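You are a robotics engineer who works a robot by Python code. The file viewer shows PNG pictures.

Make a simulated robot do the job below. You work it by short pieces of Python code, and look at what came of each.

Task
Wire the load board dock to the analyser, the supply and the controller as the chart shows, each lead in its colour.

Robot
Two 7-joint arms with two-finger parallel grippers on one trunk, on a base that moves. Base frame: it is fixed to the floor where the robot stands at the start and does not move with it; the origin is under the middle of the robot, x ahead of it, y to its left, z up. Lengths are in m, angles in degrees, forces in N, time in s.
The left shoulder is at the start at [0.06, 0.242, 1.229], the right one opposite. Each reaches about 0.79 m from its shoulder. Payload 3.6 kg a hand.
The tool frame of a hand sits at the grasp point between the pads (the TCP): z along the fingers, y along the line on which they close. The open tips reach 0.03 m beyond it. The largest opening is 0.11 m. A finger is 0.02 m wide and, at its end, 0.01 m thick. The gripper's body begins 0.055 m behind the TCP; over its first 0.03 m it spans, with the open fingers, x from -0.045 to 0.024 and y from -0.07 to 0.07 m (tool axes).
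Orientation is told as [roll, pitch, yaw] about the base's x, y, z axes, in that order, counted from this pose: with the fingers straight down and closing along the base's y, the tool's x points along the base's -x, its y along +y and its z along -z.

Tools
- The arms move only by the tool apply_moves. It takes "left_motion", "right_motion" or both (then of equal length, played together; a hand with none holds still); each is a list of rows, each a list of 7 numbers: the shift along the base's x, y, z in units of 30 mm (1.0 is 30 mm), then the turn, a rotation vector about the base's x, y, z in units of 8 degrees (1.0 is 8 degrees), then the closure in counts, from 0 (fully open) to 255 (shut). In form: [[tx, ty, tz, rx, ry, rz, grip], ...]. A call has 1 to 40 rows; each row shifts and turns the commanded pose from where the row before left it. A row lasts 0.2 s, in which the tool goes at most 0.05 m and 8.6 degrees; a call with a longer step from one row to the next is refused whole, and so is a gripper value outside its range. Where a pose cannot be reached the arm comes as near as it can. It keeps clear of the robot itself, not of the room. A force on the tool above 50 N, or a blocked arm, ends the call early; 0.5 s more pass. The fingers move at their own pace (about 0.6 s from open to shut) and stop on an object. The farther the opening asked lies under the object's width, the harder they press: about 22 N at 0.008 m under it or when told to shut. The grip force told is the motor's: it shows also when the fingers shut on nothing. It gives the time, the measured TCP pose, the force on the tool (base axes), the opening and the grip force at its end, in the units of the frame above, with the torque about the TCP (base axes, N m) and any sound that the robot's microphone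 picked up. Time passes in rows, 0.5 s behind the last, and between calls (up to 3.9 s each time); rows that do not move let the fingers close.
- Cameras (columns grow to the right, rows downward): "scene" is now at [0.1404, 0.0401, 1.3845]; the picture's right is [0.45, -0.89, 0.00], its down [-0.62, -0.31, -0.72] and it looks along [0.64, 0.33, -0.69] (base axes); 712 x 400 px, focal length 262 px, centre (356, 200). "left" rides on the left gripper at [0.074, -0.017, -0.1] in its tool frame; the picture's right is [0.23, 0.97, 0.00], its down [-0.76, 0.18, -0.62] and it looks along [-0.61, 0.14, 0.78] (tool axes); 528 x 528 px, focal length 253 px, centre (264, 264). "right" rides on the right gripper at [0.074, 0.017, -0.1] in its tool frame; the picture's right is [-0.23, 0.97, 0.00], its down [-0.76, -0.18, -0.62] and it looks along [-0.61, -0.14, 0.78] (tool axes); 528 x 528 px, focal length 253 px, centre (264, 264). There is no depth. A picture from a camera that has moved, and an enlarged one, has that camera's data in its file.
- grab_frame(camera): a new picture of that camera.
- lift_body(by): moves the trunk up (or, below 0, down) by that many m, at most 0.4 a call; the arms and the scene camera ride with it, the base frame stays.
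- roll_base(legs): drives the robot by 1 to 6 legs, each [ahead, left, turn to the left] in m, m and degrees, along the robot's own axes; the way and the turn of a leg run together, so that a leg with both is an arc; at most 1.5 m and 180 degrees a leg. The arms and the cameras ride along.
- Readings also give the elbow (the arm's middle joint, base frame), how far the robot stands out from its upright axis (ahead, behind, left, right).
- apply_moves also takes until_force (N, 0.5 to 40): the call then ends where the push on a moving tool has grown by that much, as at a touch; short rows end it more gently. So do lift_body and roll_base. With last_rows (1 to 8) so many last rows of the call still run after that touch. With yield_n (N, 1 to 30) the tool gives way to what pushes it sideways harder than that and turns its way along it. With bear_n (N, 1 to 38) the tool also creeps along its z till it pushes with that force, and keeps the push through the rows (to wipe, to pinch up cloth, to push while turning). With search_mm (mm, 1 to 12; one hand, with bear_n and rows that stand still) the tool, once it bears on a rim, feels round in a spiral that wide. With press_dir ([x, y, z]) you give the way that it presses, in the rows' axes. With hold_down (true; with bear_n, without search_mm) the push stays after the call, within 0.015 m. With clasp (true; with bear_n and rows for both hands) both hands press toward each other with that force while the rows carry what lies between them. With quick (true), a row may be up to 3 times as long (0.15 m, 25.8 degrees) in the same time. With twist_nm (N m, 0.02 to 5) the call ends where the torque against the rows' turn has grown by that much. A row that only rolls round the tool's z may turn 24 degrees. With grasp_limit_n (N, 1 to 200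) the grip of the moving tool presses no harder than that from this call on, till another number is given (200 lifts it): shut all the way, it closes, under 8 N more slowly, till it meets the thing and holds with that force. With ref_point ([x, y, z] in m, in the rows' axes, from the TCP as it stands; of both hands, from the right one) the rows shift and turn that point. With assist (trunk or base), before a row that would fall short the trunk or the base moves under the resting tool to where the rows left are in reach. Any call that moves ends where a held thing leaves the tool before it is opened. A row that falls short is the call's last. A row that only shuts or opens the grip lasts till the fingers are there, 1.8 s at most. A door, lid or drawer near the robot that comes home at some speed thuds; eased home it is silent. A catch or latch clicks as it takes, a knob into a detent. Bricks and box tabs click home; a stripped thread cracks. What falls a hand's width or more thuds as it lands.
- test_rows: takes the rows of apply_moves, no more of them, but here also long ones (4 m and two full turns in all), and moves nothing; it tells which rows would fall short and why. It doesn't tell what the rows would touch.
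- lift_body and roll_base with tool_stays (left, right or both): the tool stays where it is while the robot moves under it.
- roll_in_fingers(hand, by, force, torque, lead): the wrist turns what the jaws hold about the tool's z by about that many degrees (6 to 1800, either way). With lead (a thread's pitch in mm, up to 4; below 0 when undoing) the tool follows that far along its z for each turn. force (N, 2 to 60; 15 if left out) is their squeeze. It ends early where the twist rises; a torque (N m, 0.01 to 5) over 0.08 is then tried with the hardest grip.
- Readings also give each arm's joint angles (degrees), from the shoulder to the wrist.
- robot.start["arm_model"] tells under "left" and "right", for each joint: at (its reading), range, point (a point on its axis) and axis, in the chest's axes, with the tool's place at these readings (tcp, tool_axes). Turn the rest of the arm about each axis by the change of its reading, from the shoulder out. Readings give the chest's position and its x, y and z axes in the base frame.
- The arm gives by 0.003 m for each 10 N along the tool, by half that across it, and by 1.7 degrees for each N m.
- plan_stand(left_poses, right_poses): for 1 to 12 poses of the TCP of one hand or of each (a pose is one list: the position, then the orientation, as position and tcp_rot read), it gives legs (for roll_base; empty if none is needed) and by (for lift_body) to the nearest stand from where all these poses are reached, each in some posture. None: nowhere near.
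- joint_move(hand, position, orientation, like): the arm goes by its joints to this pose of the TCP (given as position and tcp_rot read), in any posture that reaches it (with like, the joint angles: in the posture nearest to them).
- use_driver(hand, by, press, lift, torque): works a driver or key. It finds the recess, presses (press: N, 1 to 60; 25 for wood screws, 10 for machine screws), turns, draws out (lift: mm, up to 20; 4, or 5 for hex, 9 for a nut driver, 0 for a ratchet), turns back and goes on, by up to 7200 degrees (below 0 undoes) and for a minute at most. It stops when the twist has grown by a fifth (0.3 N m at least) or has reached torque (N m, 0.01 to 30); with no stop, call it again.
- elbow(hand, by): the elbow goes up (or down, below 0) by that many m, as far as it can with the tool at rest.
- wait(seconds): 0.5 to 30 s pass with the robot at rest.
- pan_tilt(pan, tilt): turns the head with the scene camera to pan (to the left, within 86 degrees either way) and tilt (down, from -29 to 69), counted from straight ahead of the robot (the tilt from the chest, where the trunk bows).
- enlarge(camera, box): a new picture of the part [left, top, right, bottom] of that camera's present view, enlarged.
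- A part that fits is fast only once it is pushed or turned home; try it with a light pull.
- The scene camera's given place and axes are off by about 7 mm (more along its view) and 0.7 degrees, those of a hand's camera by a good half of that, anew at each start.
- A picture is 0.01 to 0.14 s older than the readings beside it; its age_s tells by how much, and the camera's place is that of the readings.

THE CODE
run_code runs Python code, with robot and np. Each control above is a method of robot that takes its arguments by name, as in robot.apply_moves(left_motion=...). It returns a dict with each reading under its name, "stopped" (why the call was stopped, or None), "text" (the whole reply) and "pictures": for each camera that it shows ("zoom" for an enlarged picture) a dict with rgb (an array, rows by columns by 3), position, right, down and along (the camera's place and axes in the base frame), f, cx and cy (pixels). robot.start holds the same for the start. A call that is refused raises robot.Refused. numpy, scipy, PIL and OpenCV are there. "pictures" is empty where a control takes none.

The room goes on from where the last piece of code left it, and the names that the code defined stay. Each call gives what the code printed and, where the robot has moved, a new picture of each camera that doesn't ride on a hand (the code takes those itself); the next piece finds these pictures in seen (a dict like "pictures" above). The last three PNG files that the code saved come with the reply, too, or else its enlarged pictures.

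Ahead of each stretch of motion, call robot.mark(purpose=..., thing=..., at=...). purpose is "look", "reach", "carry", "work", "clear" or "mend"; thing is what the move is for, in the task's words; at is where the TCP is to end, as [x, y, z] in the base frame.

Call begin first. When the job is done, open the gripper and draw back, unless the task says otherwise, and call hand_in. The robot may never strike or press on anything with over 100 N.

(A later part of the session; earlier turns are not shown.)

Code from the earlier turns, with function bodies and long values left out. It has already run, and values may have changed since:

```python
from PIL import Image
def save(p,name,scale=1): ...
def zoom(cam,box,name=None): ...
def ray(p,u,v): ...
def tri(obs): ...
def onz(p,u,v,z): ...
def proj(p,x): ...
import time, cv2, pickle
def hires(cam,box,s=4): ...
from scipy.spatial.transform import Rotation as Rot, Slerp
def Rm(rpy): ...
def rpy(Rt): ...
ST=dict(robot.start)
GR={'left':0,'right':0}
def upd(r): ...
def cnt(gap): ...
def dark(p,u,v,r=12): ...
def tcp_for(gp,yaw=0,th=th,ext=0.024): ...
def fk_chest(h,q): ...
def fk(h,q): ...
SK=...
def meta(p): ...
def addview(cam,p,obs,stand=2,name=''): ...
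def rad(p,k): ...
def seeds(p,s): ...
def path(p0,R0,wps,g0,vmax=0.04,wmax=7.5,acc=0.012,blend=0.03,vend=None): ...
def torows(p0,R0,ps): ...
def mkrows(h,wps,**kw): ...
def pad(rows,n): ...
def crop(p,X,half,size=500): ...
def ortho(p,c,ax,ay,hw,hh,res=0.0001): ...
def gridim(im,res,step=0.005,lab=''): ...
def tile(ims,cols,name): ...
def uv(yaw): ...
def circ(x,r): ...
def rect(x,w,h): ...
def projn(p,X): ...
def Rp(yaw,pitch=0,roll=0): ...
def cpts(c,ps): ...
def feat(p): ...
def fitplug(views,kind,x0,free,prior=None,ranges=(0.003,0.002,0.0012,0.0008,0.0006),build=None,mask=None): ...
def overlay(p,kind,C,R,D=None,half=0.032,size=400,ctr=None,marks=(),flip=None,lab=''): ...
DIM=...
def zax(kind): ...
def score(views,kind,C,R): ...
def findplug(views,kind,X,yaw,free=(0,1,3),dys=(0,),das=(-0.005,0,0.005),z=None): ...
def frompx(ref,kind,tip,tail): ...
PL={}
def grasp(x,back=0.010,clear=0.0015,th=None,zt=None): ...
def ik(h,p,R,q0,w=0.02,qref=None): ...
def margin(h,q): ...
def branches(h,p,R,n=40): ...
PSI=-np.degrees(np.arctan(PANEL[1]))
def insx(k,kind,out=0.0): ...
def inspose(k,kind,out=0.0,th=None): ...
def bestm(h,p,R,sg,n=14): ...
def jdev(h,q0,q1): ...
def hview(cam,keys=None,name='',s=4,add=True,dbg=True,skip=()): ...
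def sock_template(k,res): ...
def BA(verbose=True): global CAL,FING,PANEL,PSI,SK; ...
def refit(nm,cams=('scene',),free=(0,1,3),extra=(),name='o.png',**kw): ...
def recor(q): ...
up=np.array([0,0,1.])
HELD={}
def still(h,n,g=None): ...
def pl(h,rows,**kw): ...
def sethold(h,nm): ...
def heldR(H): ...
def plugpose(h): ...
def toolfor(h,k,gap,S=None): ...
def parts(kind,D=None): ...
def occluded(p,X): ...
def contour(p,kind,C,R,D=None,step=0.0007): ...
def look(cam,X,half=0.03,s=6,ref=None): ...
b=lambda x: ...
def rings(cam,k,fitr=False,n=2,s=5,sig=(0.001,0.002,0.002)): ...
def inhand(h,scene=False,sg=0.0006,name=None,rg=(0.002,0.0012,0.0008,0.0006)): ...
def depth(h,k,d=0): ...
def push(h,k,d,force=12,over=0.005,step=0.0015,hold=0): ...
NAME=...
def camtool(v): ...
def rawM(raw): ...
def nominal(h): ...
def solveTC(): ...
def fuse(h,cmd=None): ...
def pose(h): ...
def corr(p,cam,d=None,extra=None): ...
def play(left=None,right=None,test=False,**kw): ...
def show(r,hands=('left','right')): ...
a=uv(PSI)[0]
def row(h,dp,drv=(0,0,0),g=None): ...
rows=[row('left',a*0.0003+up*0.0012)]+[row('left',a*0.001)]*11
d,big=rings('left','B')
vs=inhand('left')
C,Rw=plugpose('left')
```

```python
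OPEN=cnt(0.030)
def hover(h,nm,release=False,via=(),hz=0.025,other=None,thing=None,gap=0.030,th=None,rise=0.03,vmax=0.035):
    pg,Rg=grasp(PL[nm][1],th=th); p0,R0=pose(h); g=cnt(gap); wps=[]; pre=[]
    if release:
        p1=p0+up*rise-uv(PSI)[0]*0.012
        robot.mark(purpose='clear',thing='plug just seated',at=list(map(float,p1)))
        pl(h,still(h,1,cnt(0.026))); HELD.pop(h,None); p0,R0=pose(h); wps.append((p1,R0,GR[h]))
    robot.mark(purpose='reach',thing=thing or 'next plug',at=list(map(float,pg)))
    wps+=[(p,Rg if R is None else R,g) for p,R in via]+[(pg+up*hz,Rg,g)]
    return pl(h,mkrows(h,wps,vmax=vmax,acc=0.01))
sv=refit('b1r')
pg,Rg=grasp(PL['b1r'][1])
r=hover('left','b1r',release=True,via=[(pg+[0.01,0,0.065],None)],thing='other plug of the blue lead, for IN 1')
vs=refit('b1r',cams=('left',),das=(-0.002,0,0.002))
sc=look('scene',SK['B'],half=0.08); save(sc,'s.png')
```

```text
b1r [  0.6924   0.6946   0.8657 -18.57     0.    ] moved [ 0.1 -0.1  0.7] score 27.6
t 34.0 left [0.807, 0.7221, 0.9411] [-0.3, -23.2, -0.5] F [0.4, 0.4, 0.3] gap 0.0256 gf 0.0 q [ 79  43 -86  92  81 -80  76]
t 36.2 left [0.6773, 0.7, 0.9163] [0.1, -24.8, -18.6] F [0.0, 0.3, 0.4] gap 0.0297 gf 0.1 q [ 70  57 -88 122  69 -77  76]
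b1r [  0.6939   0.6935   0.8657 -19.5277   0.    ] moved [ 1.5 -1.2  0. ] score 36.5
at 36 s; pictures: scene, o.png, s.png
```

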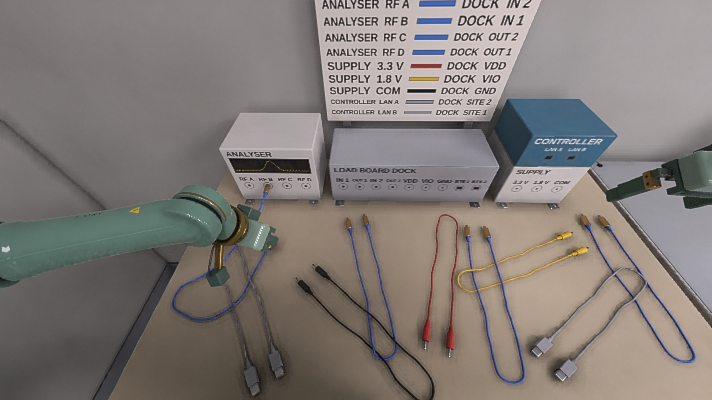

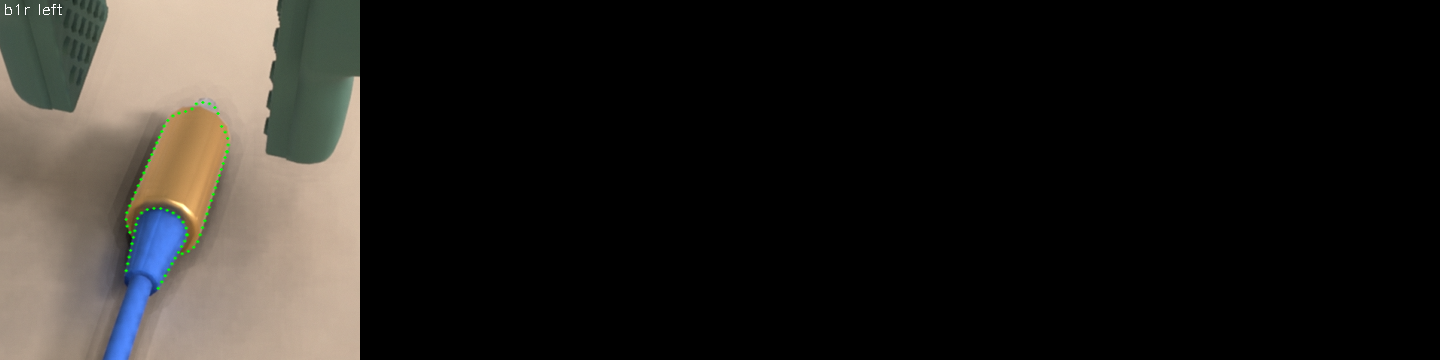

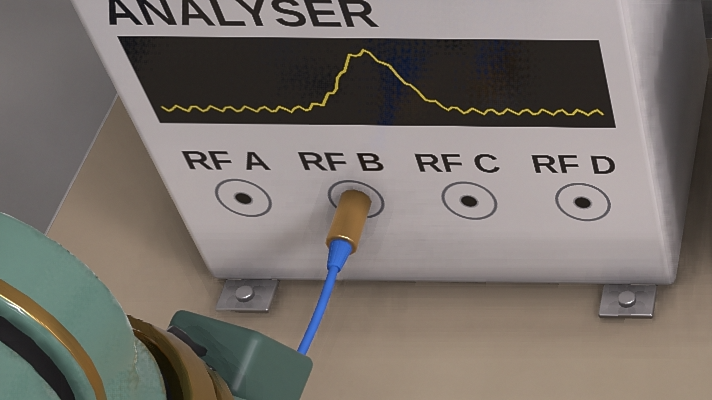

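```python
def grip(h,nm,clear=0.0018,back=0.010,th=None):
    kind,x=PL[nm]; pg,Rg=grasp(x,clear=clear,back=back,th=th); g=GR[h]
    rows=mkrows(h,[(pg,Rg,g)],vmax=0.012,acc=0.006,vend=0.003)
    r=pl(h,rows+still(h,1,g)+still(h,1,255)); sethold(h,nm); H=HELD[h]
    # reference: plug still level on the bench
    C,Rw=plugpose(h); v=look(h,C,half=0.033); p,R=pose(h)
    xx,i=fitplug([v],kind,[*C[:2],zax(kind),rpy(R)[2],0,0],[0,1,3],ranges=(0.002,0.0012,0.0008,0.0006))
    H['c0']=R.T@(xx[:3]-p); H['c']=H['c0'].copy(); H['yaw']=H['yaw0']=(xx[3]-rpy(R)[2]+180)%360-180; H['bias']=None
    print('ref c0',(H['c0']*1000).round(2),'yaw %.1f'%H['yaw'])
    inhand(h); H['bias']=(H['c']-H['c0'],H['th']-H['th0']); H.update(c=H['c0'].copy(),th=H['th0'])
    H['refim']=overlay(v,kind,*plugpose(h),size=400,half=0.028,lab='at pick-up')
    return r
def carry(h,k,via=(),gap=0.010,lift=0.04,vmax=0.025,thing=None,lead=0.04,test=False):
    p0,R0=pose(h); p1,R1=toolfor(h,k,gap)
    rows=mkrows(h,[(p0+up*lift,R0,255)]+[(np.array(p,float),R,255) for p,R in via]+[(p1-uv(PSI)[0]*lead,R1,255),(p1,R1,255)],vmax=vmax,acc=0.008,vend=0.005)+still(h,1)
    if test: return pl(h,rows,test=True)
    robot.mark(purpose='carry',thing=thing or ('plug to '+NAME[k]),at=list(map(float,p1)))
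    return pl(h,rows)
def aim(h,k,scene=False,rg=(0.002,0.0012,0.0008,0.0006)):
    H=HELD[h]; d,big=rings(h,k); vs=inhand(h,rg=rg); im=overlay(vs[0],H['kind'],*plugpose(h),size=400,half=0.028,marks=[SK[k]+d],lab='at '+k)
    if H.get('bias'): H['c']=H['c']-H['bias'][0]; H['th']-=H['bias'][1]; print('  less reference: shift',((H['c']-H['c0'])*1000).round(2),'tip up %.1f'%(H['th0']-H['th']))
    e=depth(h,k,d); C,Rw=plugpose(h); print('  plug pitch %.1f yaw %.1f'%(np.degrees(np.arcsin(Rw[2,0])),np.degrees(np.arctan2(Rw[1,0],Rw[0,0]))-PSI))
    ims=[H['refim'],im] if 'refim' in H else [im]
    if scene: ims.append(overlay(look('scene',C),H['kind'],C,Rw,size=400,half=0.035,marks=[SK[k]+d]))
    tile(ims,3,'o.png'); H['d']=d; return e
PL['b1r'][1][:2]=[0.6933,0.6937]
r=grip('left','b1r')
if 0.008<r['left_finger_gap']<0.0135:
    carry('left','IN1'); aim('left','IN1',scene=True)
```

```text
t 38.0 left [0.6802, 0.6994, 0.892] [0.2, -24.7, -19.7] F [0.0, 0.2, 1.1] gap 0.0116 gf 21.6 q [ 67  55 -88 119  65 -74  73]
held {'nm': 'b1r', 'kind': 'rf', 'c': array([-0.0016,  0.    ,  0.0303]), 'th': np.float64(24.779690449626226), 'yaw': 0.0, 'roll': 0.0, 'c0': array([-0.0016,  0.    ,  0.0303]), 'th0': np.float64(24.779690449626226)}
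ref c0 [-0.67  0.24 29.87] yaw 1.1
in hand: shift mm [ 0.11 -0.36 -1.23] tip down by 2.4 deg, yaw 0.1 roll 0.0 score 42.9 sd [1.23 0.16 0.14] [0.59 0.77]
t 41.3 left [0.7838, 0.5323, 0.9397] [0.2, -25.0, -1.1] F [0.5, 0.5, -0.2] gap 0.0115 gf 22.0 q [ 78  17 -87  88  77 -95 101]
rings {'IN1': 22, 'OUT1': 72, 'IN2': 72, 'D': 72} shift mm [ 1.42 -0.18 -0.55] sd [0.11 0.04 0.08] r 10.88 med 0.25
in hand: shift mm [-0.48 -0.12 -0.35] tip down by 2.9 deg, yaw 0.3 roll 0.0 score 44.4 sd [0.49 0.15 0.15] [0.6  0.81]
  less reference: shift [-0.58  0.24  0.89] tip up 0.5
tip past panel -10.7 of 9.0 mm; left 0.4 up -0.4
  plug pitch 0.7 yaw 0.2
at 41 s; pictures: scene, o.png
```

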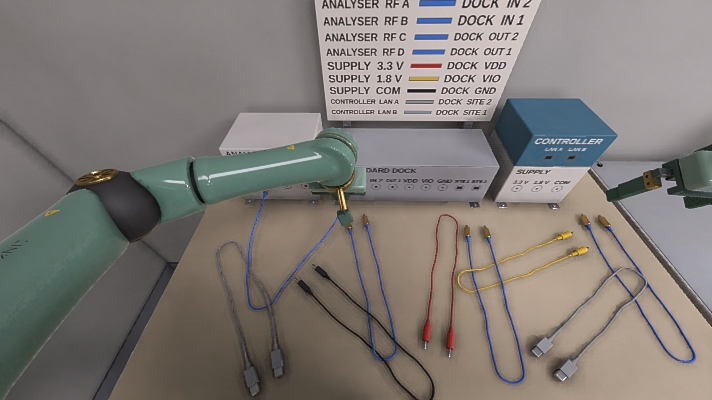

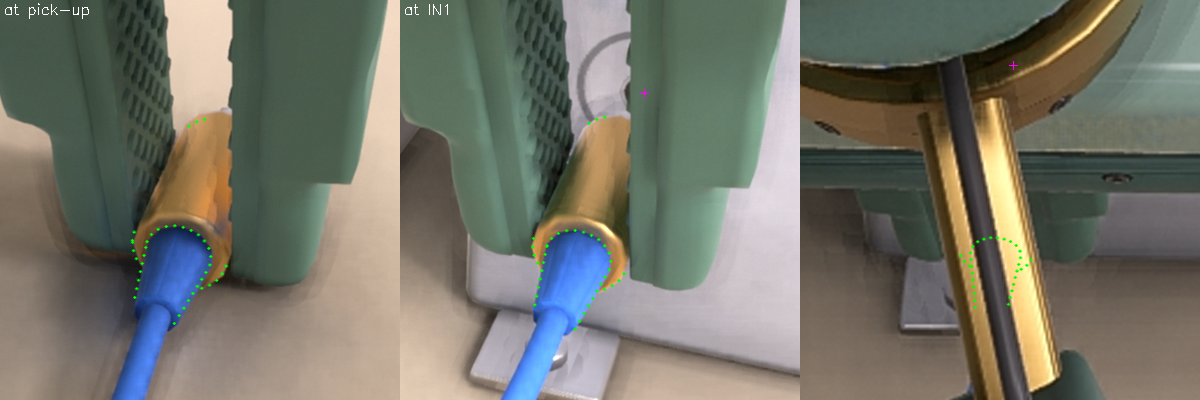

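```python
SEAT={}
def insert(h,k,dl=0.,du=0.,dpitch=0.,dyaw=0.,force=17,gap=None,step=0.0015,over=0.009):
    """dl,du: shift of the tip (m) made on the way in; dpitch: tip-up turn about the tip (deg)"""
    H=HELD[h]; D=DIM[H['kind']]; a=uv(PSI)[0]; lft=-uv(PSI)[1]; p0,R0=pose(h); C,Rw=plugpose(h); tip=C+Rw[:,0]*(D['L']/2+D['pl'])
    dist=-(tip-SK[k]-H['d'])@a; dR=Rot.from_rotvec(np.radians(-dpitch*lft+dyaw*up)).as_matrix()
    adv=max(dist-0.004,0); p1=tip+a*adv+lft*dl+up*du+dR@(p0-tip); R1=dR@R0; rest=dist-adv+D['pl']
    robot.mark(purpose='work',thing='plug into '+NAME[k],at=list(map(float,p1+a*rest)))
    ps=path(p0,R0,[(p1,R1,255)],255,vmax=0.004,wmax=2,acc=0.006,vend=0.02); n=int(np.ceil((rest+over)/step))
    ps+=[(p1+a*step*(i+1),R1,255) for i in range(n)]
    r=pl(h,torows(p0,R0,ps),until_force=force); print(len(ps),'rows'); return r
def heard(r): return [l for l in r['text'].split('\n') if l.startswith('heard')]
def tug(h,k,want=4.0):
    a=uv(PSI)[0]; F=np.array(ST[h+'_force'])@a; s=float(np.clip((want-F)*0.00039,0.0015,0.007)); n=int(np.ceil(s/0.0016))
    robot.mark(purpose='work',thing='light pull on the plug in '+NAME[k],at=list(map(float,pose(h)[0]-a*0.001)))
    return pl(h,[row(h,-a*s/n)]*n+still(h,2))
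def check(h,k,scene=False):
    H=HELD[h]; b=H.get('bias'); H['bias']=None; e=aim(h,k,scene); H['bias']=b; return e
r=insert('left','IN1',dl=-0.0002,du=0.0001)
if heard(r): tug('left','IN1')
e=check('left','IN1')
```

```text
t 45.2 left [0.802, 0.5319, 0.9405] [0.2, -24.1, -1.4] F [-4.4, 3.4, 1.7] gap 0.0115 gf 21.3 q [ 79  15 -86  82  78 -92  96]
  > heard: snap
  > stopped in row 17 (left hand): the force on the tool changed by as much as was asked; the commanded pose now lies on the row's line, as far along as the tool got
17 rows
t 46.4 left [0.8017, 0.532, 0.9402] [0.3, -24.8, -1.4] F [2.9, -0.8, -1.2] gap 0.0115 gf 21.5 q [ 79  16 -86  83  77 -92  96]
rings {'IN1': 10, 'OUT1': 72, 'IN2': 72, 'D': 72} shift mm [ 0.9   0.39 -0.55] sd [0.1  0.05 0.08] r 10.88 med 0.26
in hand: shift mm [-0.2  -0.28 -0.9 ] tip down by 3.0 deg, yaw -0.1 roll 0.0 score 43.8 sd [1.22 0.17 0.16] [0.6  0.89]
tip past panel 7.3 of 9.0 mm; left -0.4 up 1.8
  plug pitch 3.1 yaw -0.3
at 46 s; pictures: scene, o.png
```

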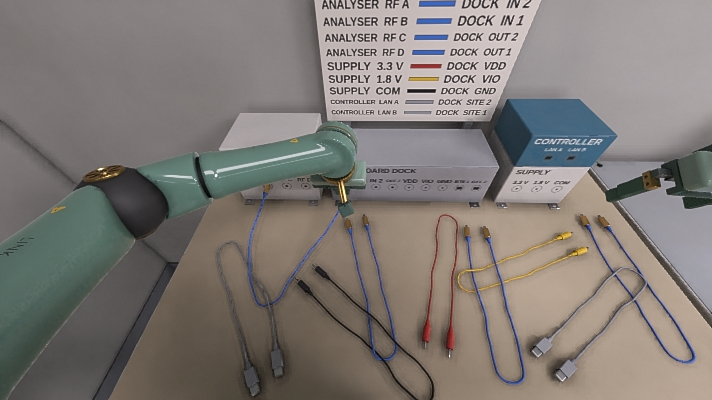

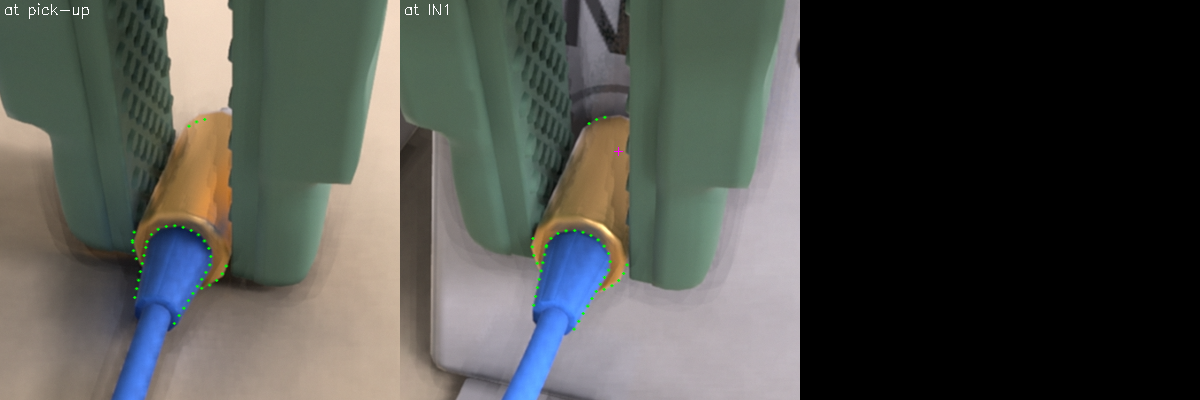

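```python
def full(cam,box=None,s=2,name='f.png',marks=()):
    q=corr(hires(cam,box or [0,0,528,264+88],s),cam); im=q['rgb'].copy()
    for X in marks:
        u=proj(q,X); cv2.drawMarker(im,(int(u[0]),int(u[1])),(255,0,255),cv2.MARKER_CROSS,11,1)
    Image.fromarray(im[::-1,::-1] if cam!='scene' else im).save(name); return q
def tips(nm,gap=0.03,th=None):
    p,R=grasp(PL[nm][1],th=th); return [p+R@np.array([sx*0.01,sy*(gap/2+t),0.03]) for sx in(-1,1) for sy in(-1,1) for t in(0,0.01)]
q=full('left',[0,0,528,264],2,marks=tips('b2l',0.026))
sc=look('scene',[0.74,0.53,0.88],half=0.07); save(sc,'s.png')
```

```text
at 46 s; pictures: f.png, s.png
```

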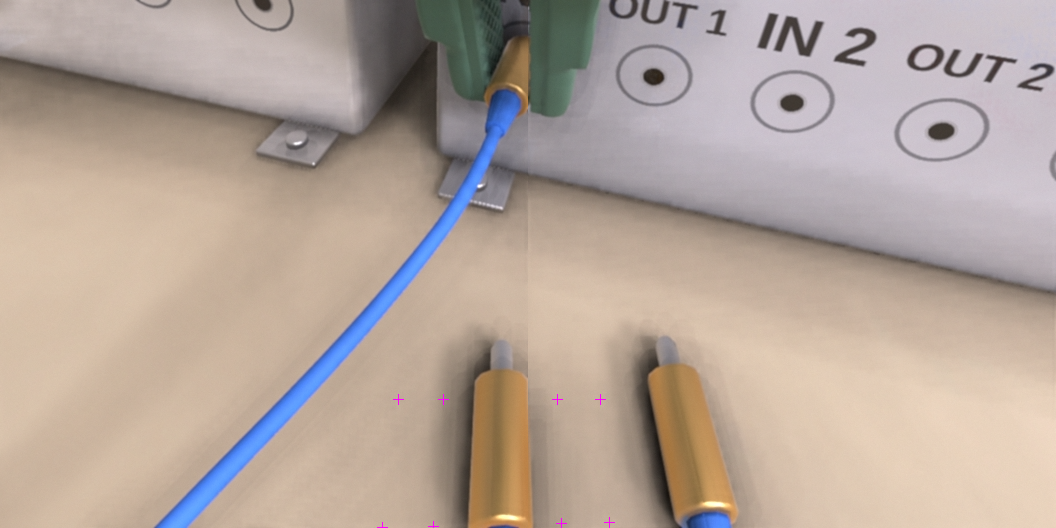

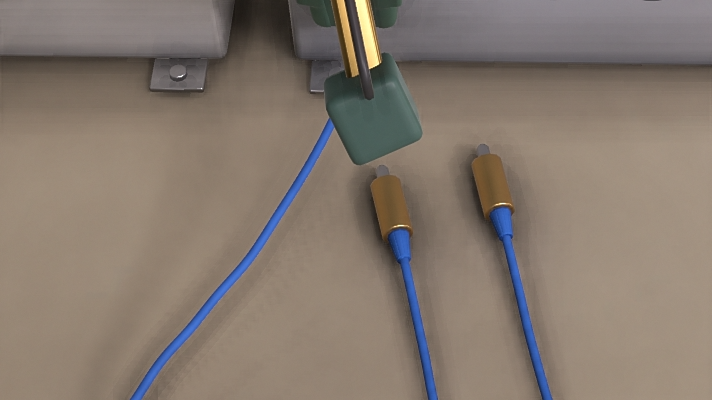

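```python
sv=refit('b2l',cams=('scene','left'),das=(0,))
pg,Rg=grasp(PL['b2l'][1])
r=hover('left','b2l',release=True,via=[(pg+[0.005,0,0.07],None)],thing='second blue lead, for RF A',gap=0.026,rise=0.025)
x_=PL['b2l'][1].copy(); vs=refit('b2l',cams=('left',),das=(-0.002,0,0.002))
q=full('left',[66,0,462,264],2)
```

```text
b2l [ 0.7455  0.5167  0.8657 13.309   0.    ] moved [-0.3 -0.3  0.7] score 28.4
t 47.5 left [0.8013, 0.5314, 0.9411] [0.1, -24.9, -1.0] F [-0.3, 0.9, 1.0] gap 0.0254 gf 0.1 q [ 79  16 -86  83  78 -92  97]
t 49.8 left [0.733, 0.5136, 0.9176] [0.0, -25.0, 13.3] F [0.3, -0.5, -0.2] gap 0.0254 gf 0.0 q [  77   13  -92   93   79 -105  129]
b2l [ 0.7457  0.5164  0.8657 13.2176  0.    ] moved [ 0.3 -0.3  0. ] score 36.9
at 50 s; pictures: scene, o.png, f.png
```

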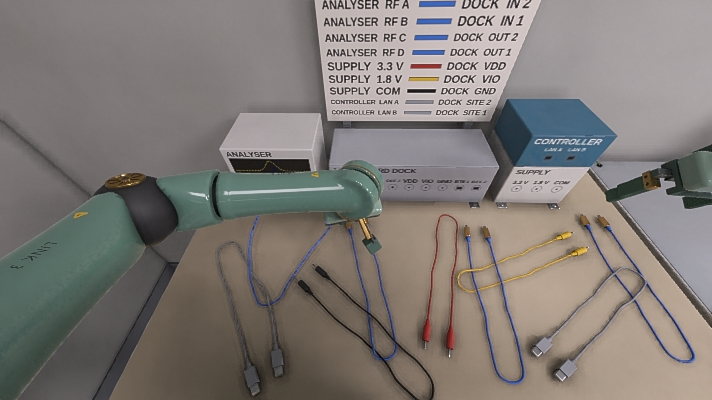

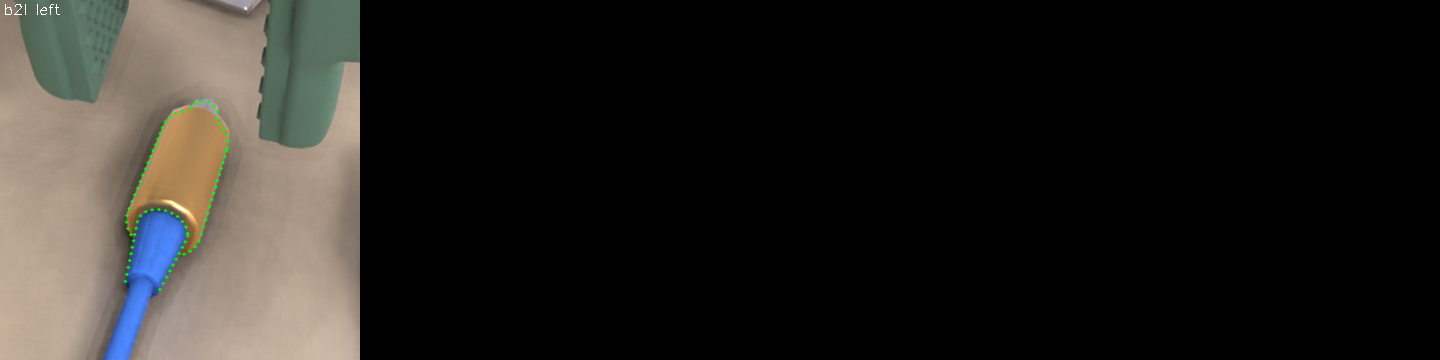

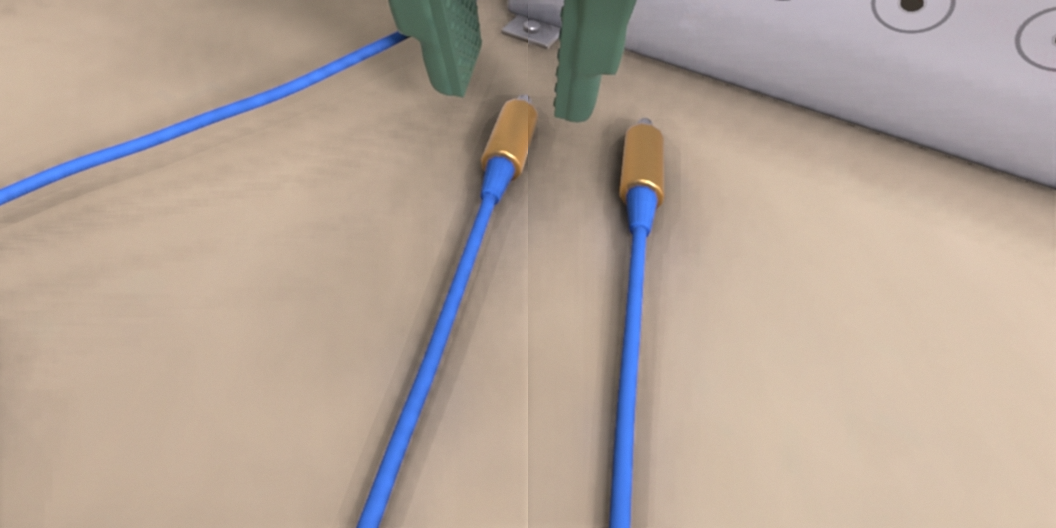

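```python
r=grip('left','b2l')
if 0.008<r['left_finger_gap']<0.0135:
    p1,R1=toolfor('left','A',0.01)
    carry('left','A',lift=0.08,via=[(p1+[-0.05,-0.04,0.05],R1)]); e=aim('left','A',scene=True)
```

```text
t 51.6 left [0.7302, 0.5135, 0.8927] [-0.1, -25.0, 13.2] F [0.1, -0.7, -0.1] gap 0.0117 gf 21.8 q [  74   13  -93   91   75 -102  128]
held {'nm': 'b2l', 'kind': 'rf', 'c': array([-0.0018,  0.    ,  0.0306]), 'th': np.float64(25.03056697004327), 'yaw': 0.0, 'roll': 0.0, 'c0': array([-0.0018,  0.    ,  0.0306]), 'th0': np.float64(25.03056697004327)}
ref c0 [-0.91 -0.01 30.15] yaw 0.3
in hand: shift mm [-0.26 -0.14 -0.06] tip down by 1.6 deg, yaw -0.4 roll 0.0 score 43.2 sd [0.42 0.16 0.19] [0.6  0.96]
t 56.5 left [0.7869, 0.7696, 0.9406] [0.0, -25.0, -0.4] F [-0.9, -0.1, 0.0] gap 0.0117 gf 22.2 q [ 74  52 -81  98  78 -79  73]
rings {'A': 21, 'B': 56, 'C': 72} shift mm [ 0.92 -0.39 -0.28] sd [0.17 0.05 0.11] r 10.88 med 0.09
in hand: shift mm [-0.65 -0.02  0.53] tip down by 1.9 deg, yaw -0.1 roll 0.0 score 44.3 sd [1.17 0.16 0.15] [0.57 0.83]
  less reference: shift [-0.39  0.12  0.59] tip up 0.4
tip past panel -10.6 of 9.0 mm; left 0.7 up 0.1
  plug pitch 0.3 yaw 0.4
at 58 s; pictures: scene, o.png
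```

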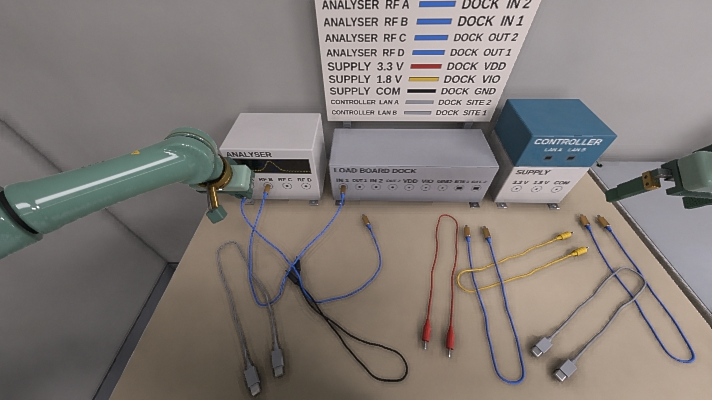

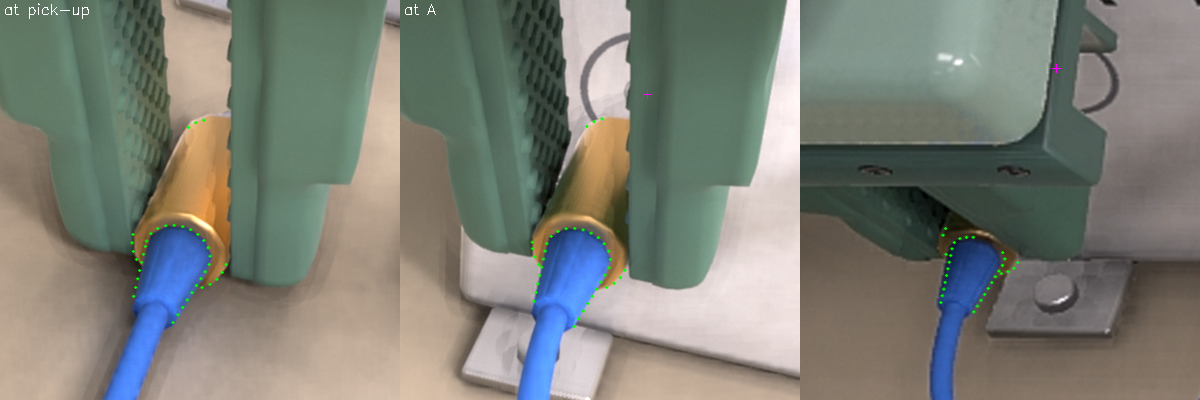

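```python
r=insert('left','A',dl=-0.0006,du=0.0001)
if heard(r): tug('left','A')
e=check('left','A')
sc=look('scene',[0.62,0.56,0.86],half=0.15); save(sc,'s.png',1.5)
```

```text
t 61.5 left [0.8068, 0.7685, 0.9419] [0.2, -24.3, -0.5] F [-6.0, 0.4, 1.6] gap 0.0117 gf 22.2 q [ 75  49 -80  93  80 -79  70]
  > heard: snap
  > stopped in row 16 (left hand): the force on the tool changed by as much as was asked; the commanded pose now lies on the row's line, as far along as the tool got
17 rows
t 62.6 left [0.805, 0.7692, 0.9411] [0.2, -25.4, -0.6] F [2.8, -0.3, 0.8] gap 0.0117 gf 22.1 q [ 74  50 -80  94  78 -78  71]
rings {'A': 10, 'B': 55, 'C': 67} shift mm [ 0.86 -0.21  0.18] sd [0.26 0.1  0.16] r 10.88 med 0.09
in hand: shift mm [-0.76  0.02  0.66] tip down by 3.1 deg, yaw -0.3 roll 0.0 score 43.7 sd [1.15 0.15 0.15] [0.56 0.86]
tip past panel 7.7 of 9.0 mm; left -0.2 up 1.1
  plug pitch 3.5 yaw 0.2
at 63 s; pictures: scene, o.png, s.png
```

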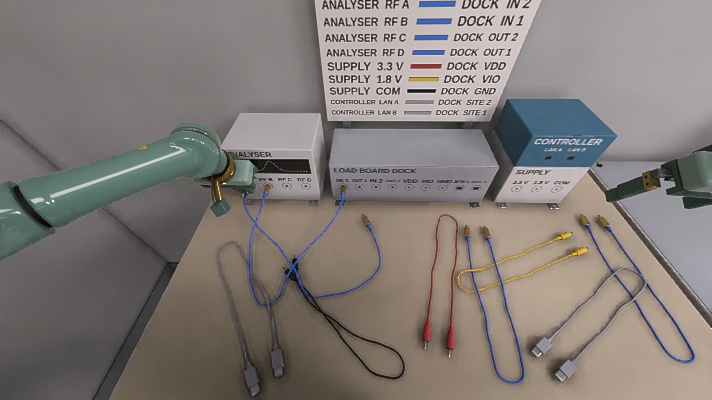

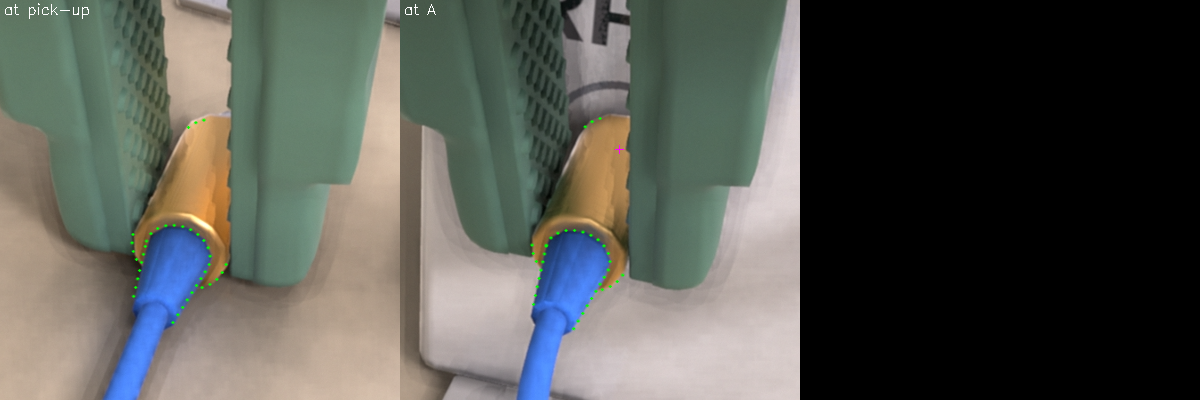

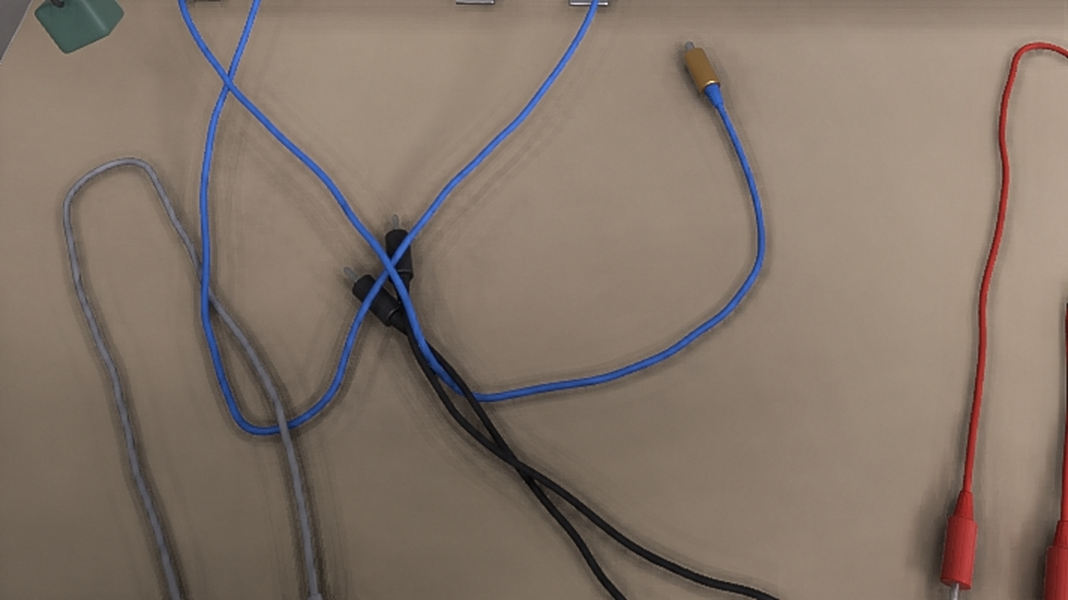

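```python
S=corr(robot.grab_frame(camera='scene')['pictures']['scene'],'scene')
ims=[]
for u in [(205,280),(285,425),(385,285),(470,410)]:
    X=onz(sc,u[0]/1.5,u[1]/1.5,0.862); print(X); q=look('scene',X,half=0.04); ims.append(crop(q,X,0.04,400)['rgb'])
tile(ims,4,'o.png')
```

```text
[0.6288 0.7275 0.862 ]
[0.5569 0.6701 0.862 ]
[0.6266 0.6356 0.862 ]
[0.5645 0.585  0.862 ]
at 63 s; pictures: o.png
```

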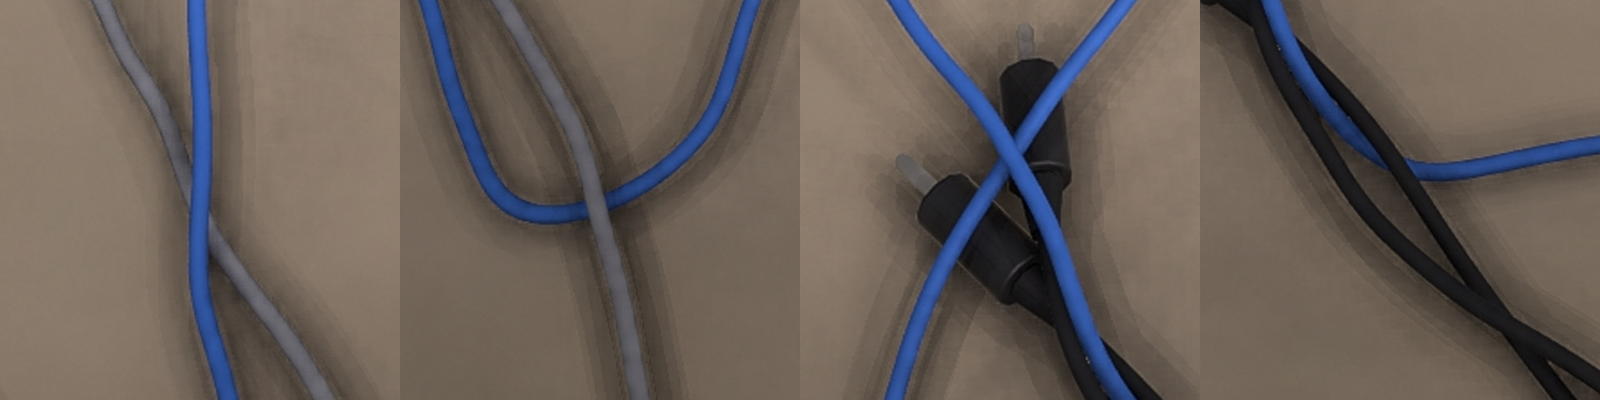

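```python
def topmap(x0=0.40,x1=0.84,y0=-0.16,y1=0.86,res=0.0005,name='map.png',s=4,marks=(),z=0.862):
    S=corr(robot.grab_frame(camera='scene')['pictures']['scene'],'scene')
    U=np.array([proj(S,[x,y,z]) for x in(x0,x1) for y in(y0,y1)]); b=[max(0,U[:,0].min()),max(0,U[:,1].min()),min(712,U[:,0].max()),min(400,U[:,1].max())]
    big=corr(hires('scene',b,s),'scene')
    im=ortho(big,[(x0+x1)/2,(y0+y1)/2,z],np.array([0,-1.,0]),np.array([-1.,0,0]),(y1-y0)/2,(x1-x0)/2,res); ov=im.copy()
    for y in np.arange(np.ceil(y0*20)/20,y1,0.05):
        u=int((y1-y)/res); cv2.line(ov,(u,0),(u,im.shape[0]),(255,255,255),1)
    for x in np.arange(np.ceil(x0*20)/20,x1,0.05):
        u=int((x1-x)/res); cv2.line(ov,(0,u),(im.shape[1],u),(255,255,255),1)
    im=cv2.addWeighted(im,0.8,ov,0.2,0)
    for y in np.arange(np.ceil(y0*20)/20,y1,0.05): cv2.putText(im,'%.2f'%y,(int((y1-y)/res)-16,im.shape[0]-5),0,0.45,(255,255,0),1)
    for x in np.arange(np.ceil(x0*20)/20,x1,0.05): cv2.putText(im,'%.2f'%x,(2,int((x1-x)/res)+4),0,0.45,(255,255,0),1)
    for X in marks: cv2.drawMarker(im,(int((y1-X[1])/res),int((x1-X[0])/res)),(255,0,255),cv2.MARKER_CROSS,7,1)
    Image.fromarray(im).save(name); return big
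big=topmap()
```

```text
at 63 s; pictures: none, as the robot has not moved
```

View /workdir/runs/start0/map.png

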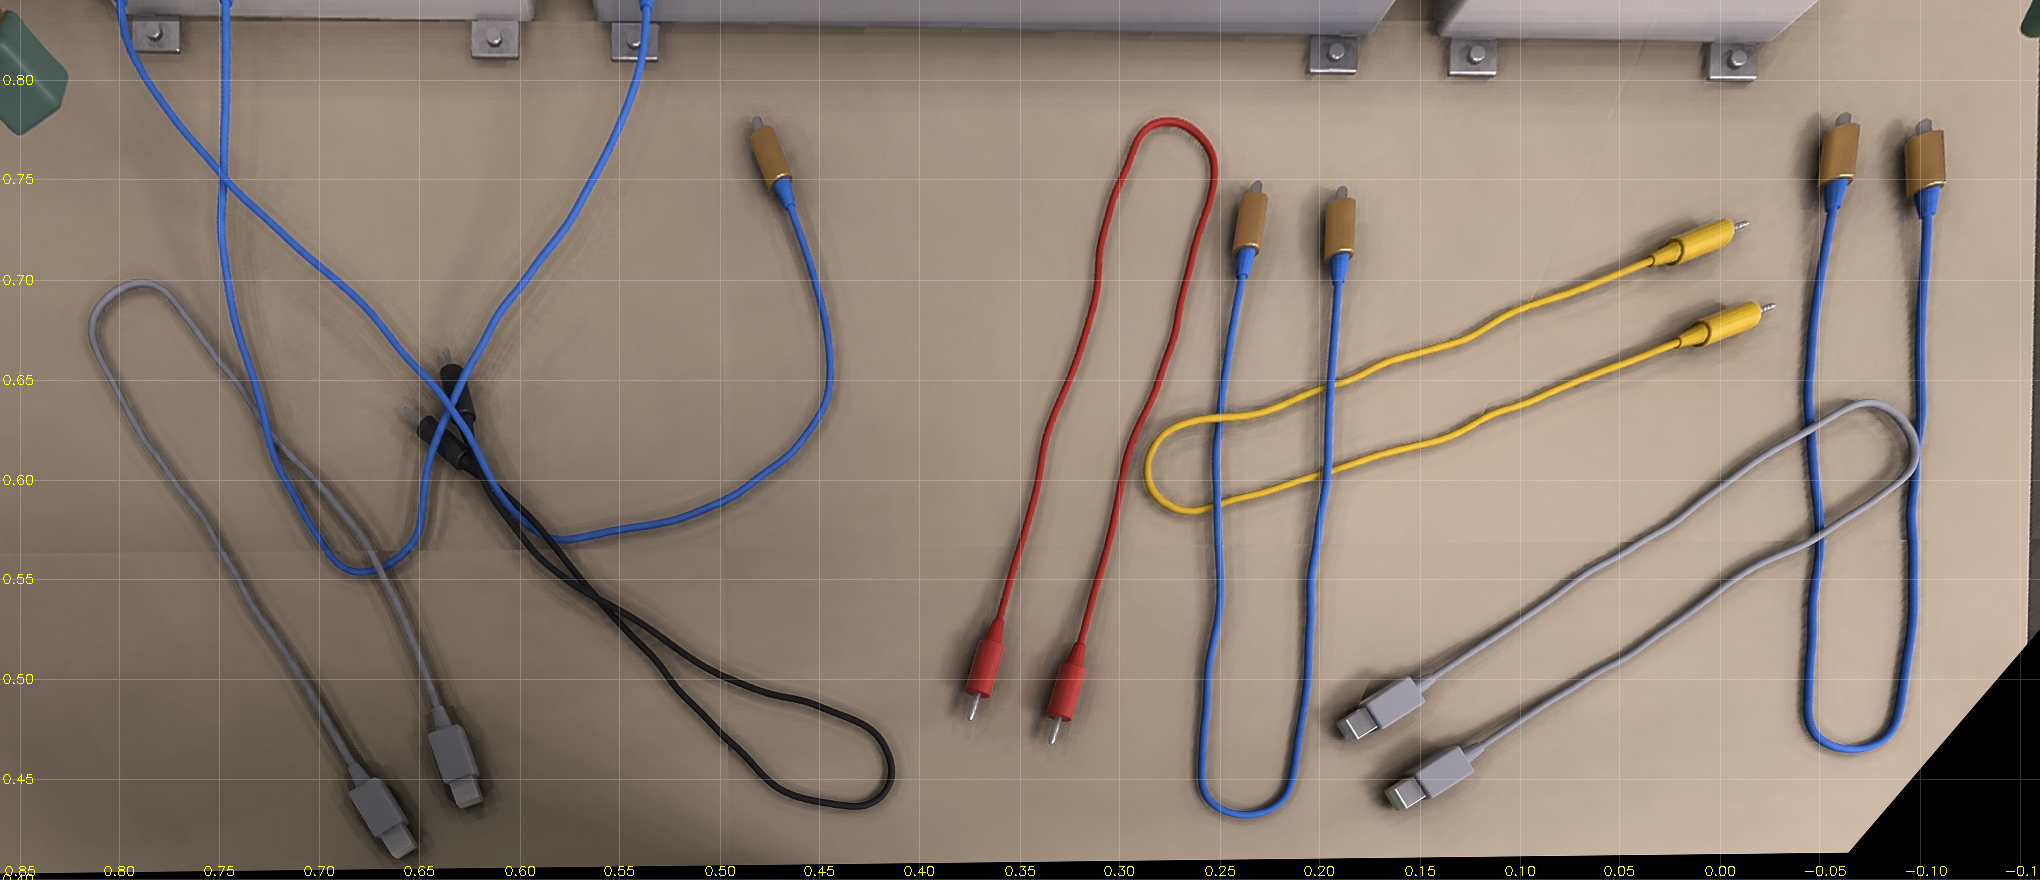

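```python
def P6(p,R): return [*map(float,p),*map(float,rpy(R))]
print('far:',robot.plan_stand(right_poses=[[1.3,0.3,1.25,0,-25,0]])['text'])
print('far:',robot.plan_stand(right_poses=[[1.12,0.3,1.25,0,-25,0]])['text'])
ps=[P6(*inspose('C','rf')),P6(*inspose('D','rf')),P6(*grasp(PL['b4r'][1])),P6(*inspose('COM','ban')),[0.66,-0.17,1.0,0,-25,-20]]
print(robot.plan_stand(right_poses=ps)['text'])
print(robot.plan_stand(right_poses=ps[:2])['text'])
print(robot.plan_stand(right_poses=ps[1:])['text'])
sv=refit('b2r',dys=(0,6,12))
```

```text
far: legs: [[1.2, 0.0, 0.0]]
by: 0.0
far: legs: [[1.2, 0.0, 0.0]]
by: 0.1
legs: [[0.0, 0.0, 30.0]]
by: 0.0
legs: [[0.0, 0.15, 0.0], [0.0, 0.0, 15.0]]
by: 0.0
legs: []
by: -0.2
b2r [ 0.7577  0.4744  0.8657 21.8847  0.    ] moved [ 1.  -1.5  0.7] score 33.0
at 63 s; pictures: scene, o.png
```

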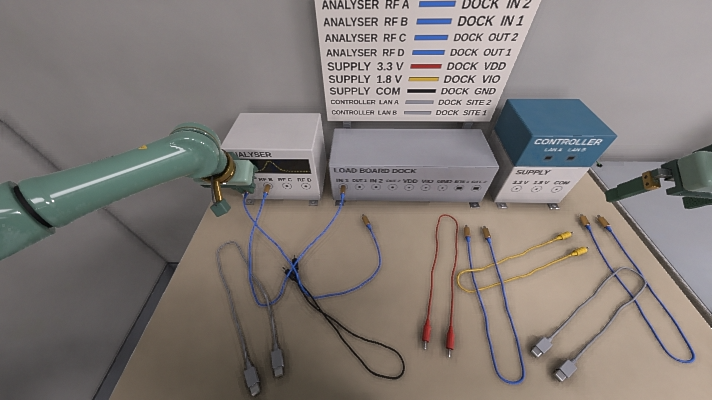

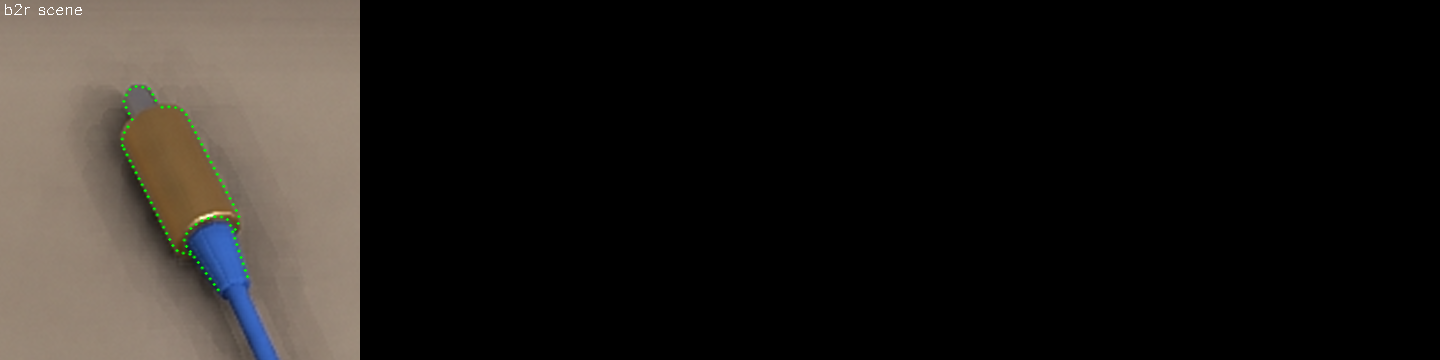

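```python
pg,Rg=grasp(PL['b2r'][1])
r=hover('left','b2r',release=True,via=[(pg+[-0.005,0.02,0.085],None)],thing='other plug of the second blue lead, for IN 2',gap=0.028,rise=0.04)
vs=refit('b2r',cams=('left',),das=(-0.002,0,0.002))
```

```text
t 63.5 left [0.8033, 0.7692, 0.9406] [0.4, -25.0, -0.5] F [0.6, -0.2, 0.0] gap 0.026 gf 0.1 q [ 74  49 -80  94  79 -78  70]
t 67.0 left [0.7428, 0.4696, 0.9161] [-0.3, -24.6, 22.0] F [0.8, 1.0, -0.7] gap 0.0269 gf 0.1 q [  78    3  -92   80   82 -107  136]
b2r [ 0.7576  0.474   0.8657 21.8445  0.    ] moved [-0.1 -0.4  0. ] score 35.1
at 67 s; pictures: scene, o.png
```

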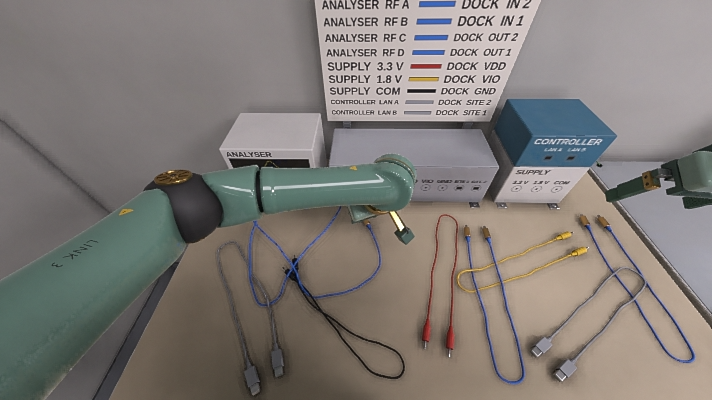

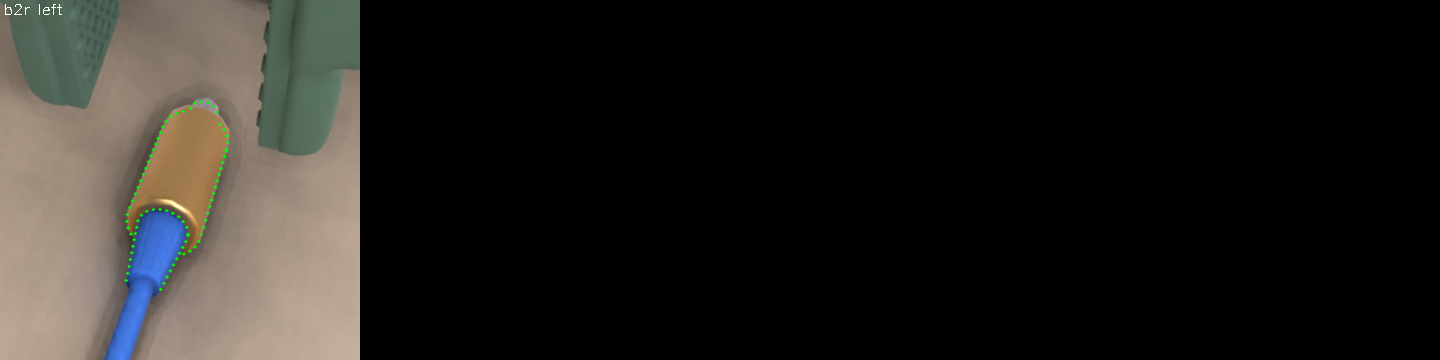

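```python
r=grip('left','b2r')
if 0.008<r['left_finger_gap']<0.0135:
    carry('left','IN2',lift=0.035,lead=0.025); e=aim('left','IN2')
```

```text
t 68.7 left [0.7457, 0.4692, 0.8925] [0.0, -25.3, 21.7] F [0.4, -0.3, 0.3] gap 0.0119 gf 21.8 q [  75    2  -94   77   78 -104  135]
held {'nm': 'b2r', 'kind': 'rf', 'c': array([-0.0008,  0.    ,  0.0302]), 'th': np.float64(25.17098687563362), 'yaw': 0.0, 'roll': 0.0, 'c0': array([-0.0008,  0.    ,  0.0302]), 'th0': np.float64(25.17098687563362)}
ref c0 [-0.26 -0.01 30.01] yaw 0.3
in hand: shift mm [-0.39 -0.18 -0.14] tip down by 2.2 deg, yaw -0.6 roll 0.0 score 44.1 sd [0.4  0.17 0.16] [0.66 0.83]
t 71.0 left [0.7816, 0.451, 0.9407] [-0.4, -24.9, -0.1] F [-0.1, -0.1, -0.1] gap 0.0119 gf 21.9 q [ 79   3 -89  75  78 -94 104]
rings {'IN2': 20, 'OUT1': 20, 'OUT2': 72, 'IN1': 47, 'VDD': 72} shift mm [ 1.45 -0.35 -0.53] sd [0.12 0.04 0.08] r 10.88 med 0.25
in hand: shift mm [-0.33 -0.12 -0.06] tip down by 1.8 deg, yaw -0.1 roll 0.0 score 43.9 sd [0.49 0.15 0.16] [0.55 0.85]
  less reference: shift [0.06 0.06 0.08] tip up -0.4
tip past panel -11.7 of 9.0 mm; left 0.9 up 0.2
  plug pitch -0.5 yaw 0.6
at 71 s; pictures: scene, o.png
```

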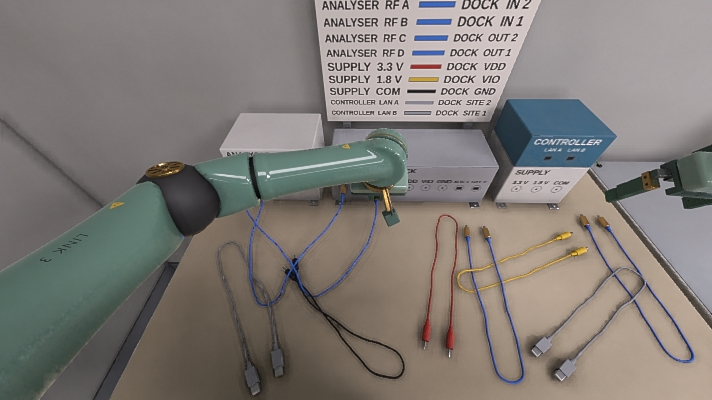

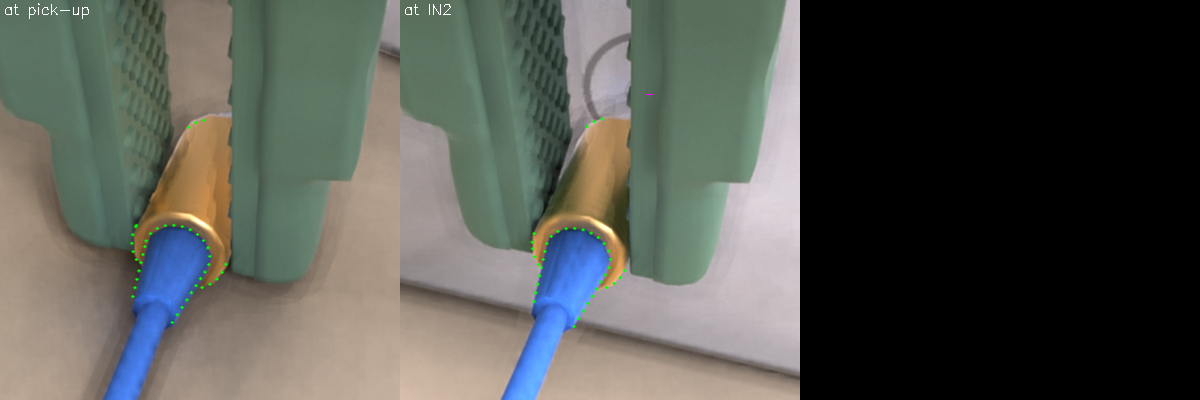

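```python
r=insert('left','IN2',dl=-0.0008,du=0.0001)
if heard(r): tug('left','IN2',4.5)
e=check('left','IN2')
```

```text
t 74.8 left [0.7999, 0.449, 0.9406] [0.0, -24.4, -0.5] F [-6.0, 2.1, 2.2] gap 0.0119 gf 22.4 q [ 79   1 -87  68  78 -92  98]
  > heard: snap
  > stopped in row 16 (left hand): the force on the tool changed by as much as was asked; the commanded pose now lies on the row's line, as far along as the tool got
18 rows
t 75.8 left [0.8004, 0.4498, 0.9419] [-0.1, -25.7, -0.5] F [6.3, -2.0, 1.6] gap 0.0119 gf 21.9 q [ 79   2 -88  70  76 -92 100]
rings {'IN2': 11, 'OUT1': 54, 'OUT2': 72, 'IN1': 51, 'VDD': 72} shift mm [1.51 0.03 0.18] sd [0.11 0.05 0.07] r 10.88 med 0.24
in hand: shift mm [-0.31 -0.09 -0.09] tip down by 3.1 deg, yaw -0.1 roll 0.0 score 43.7 sd [0.43 0.16 0.16] [0.62 0.83]
tip past panel 6.9 of 9.0 mm; left -0.2 up 2.0
  plug pitch 3.6 yaw 0.4
at 76 s; pictures: scene, o.png
```

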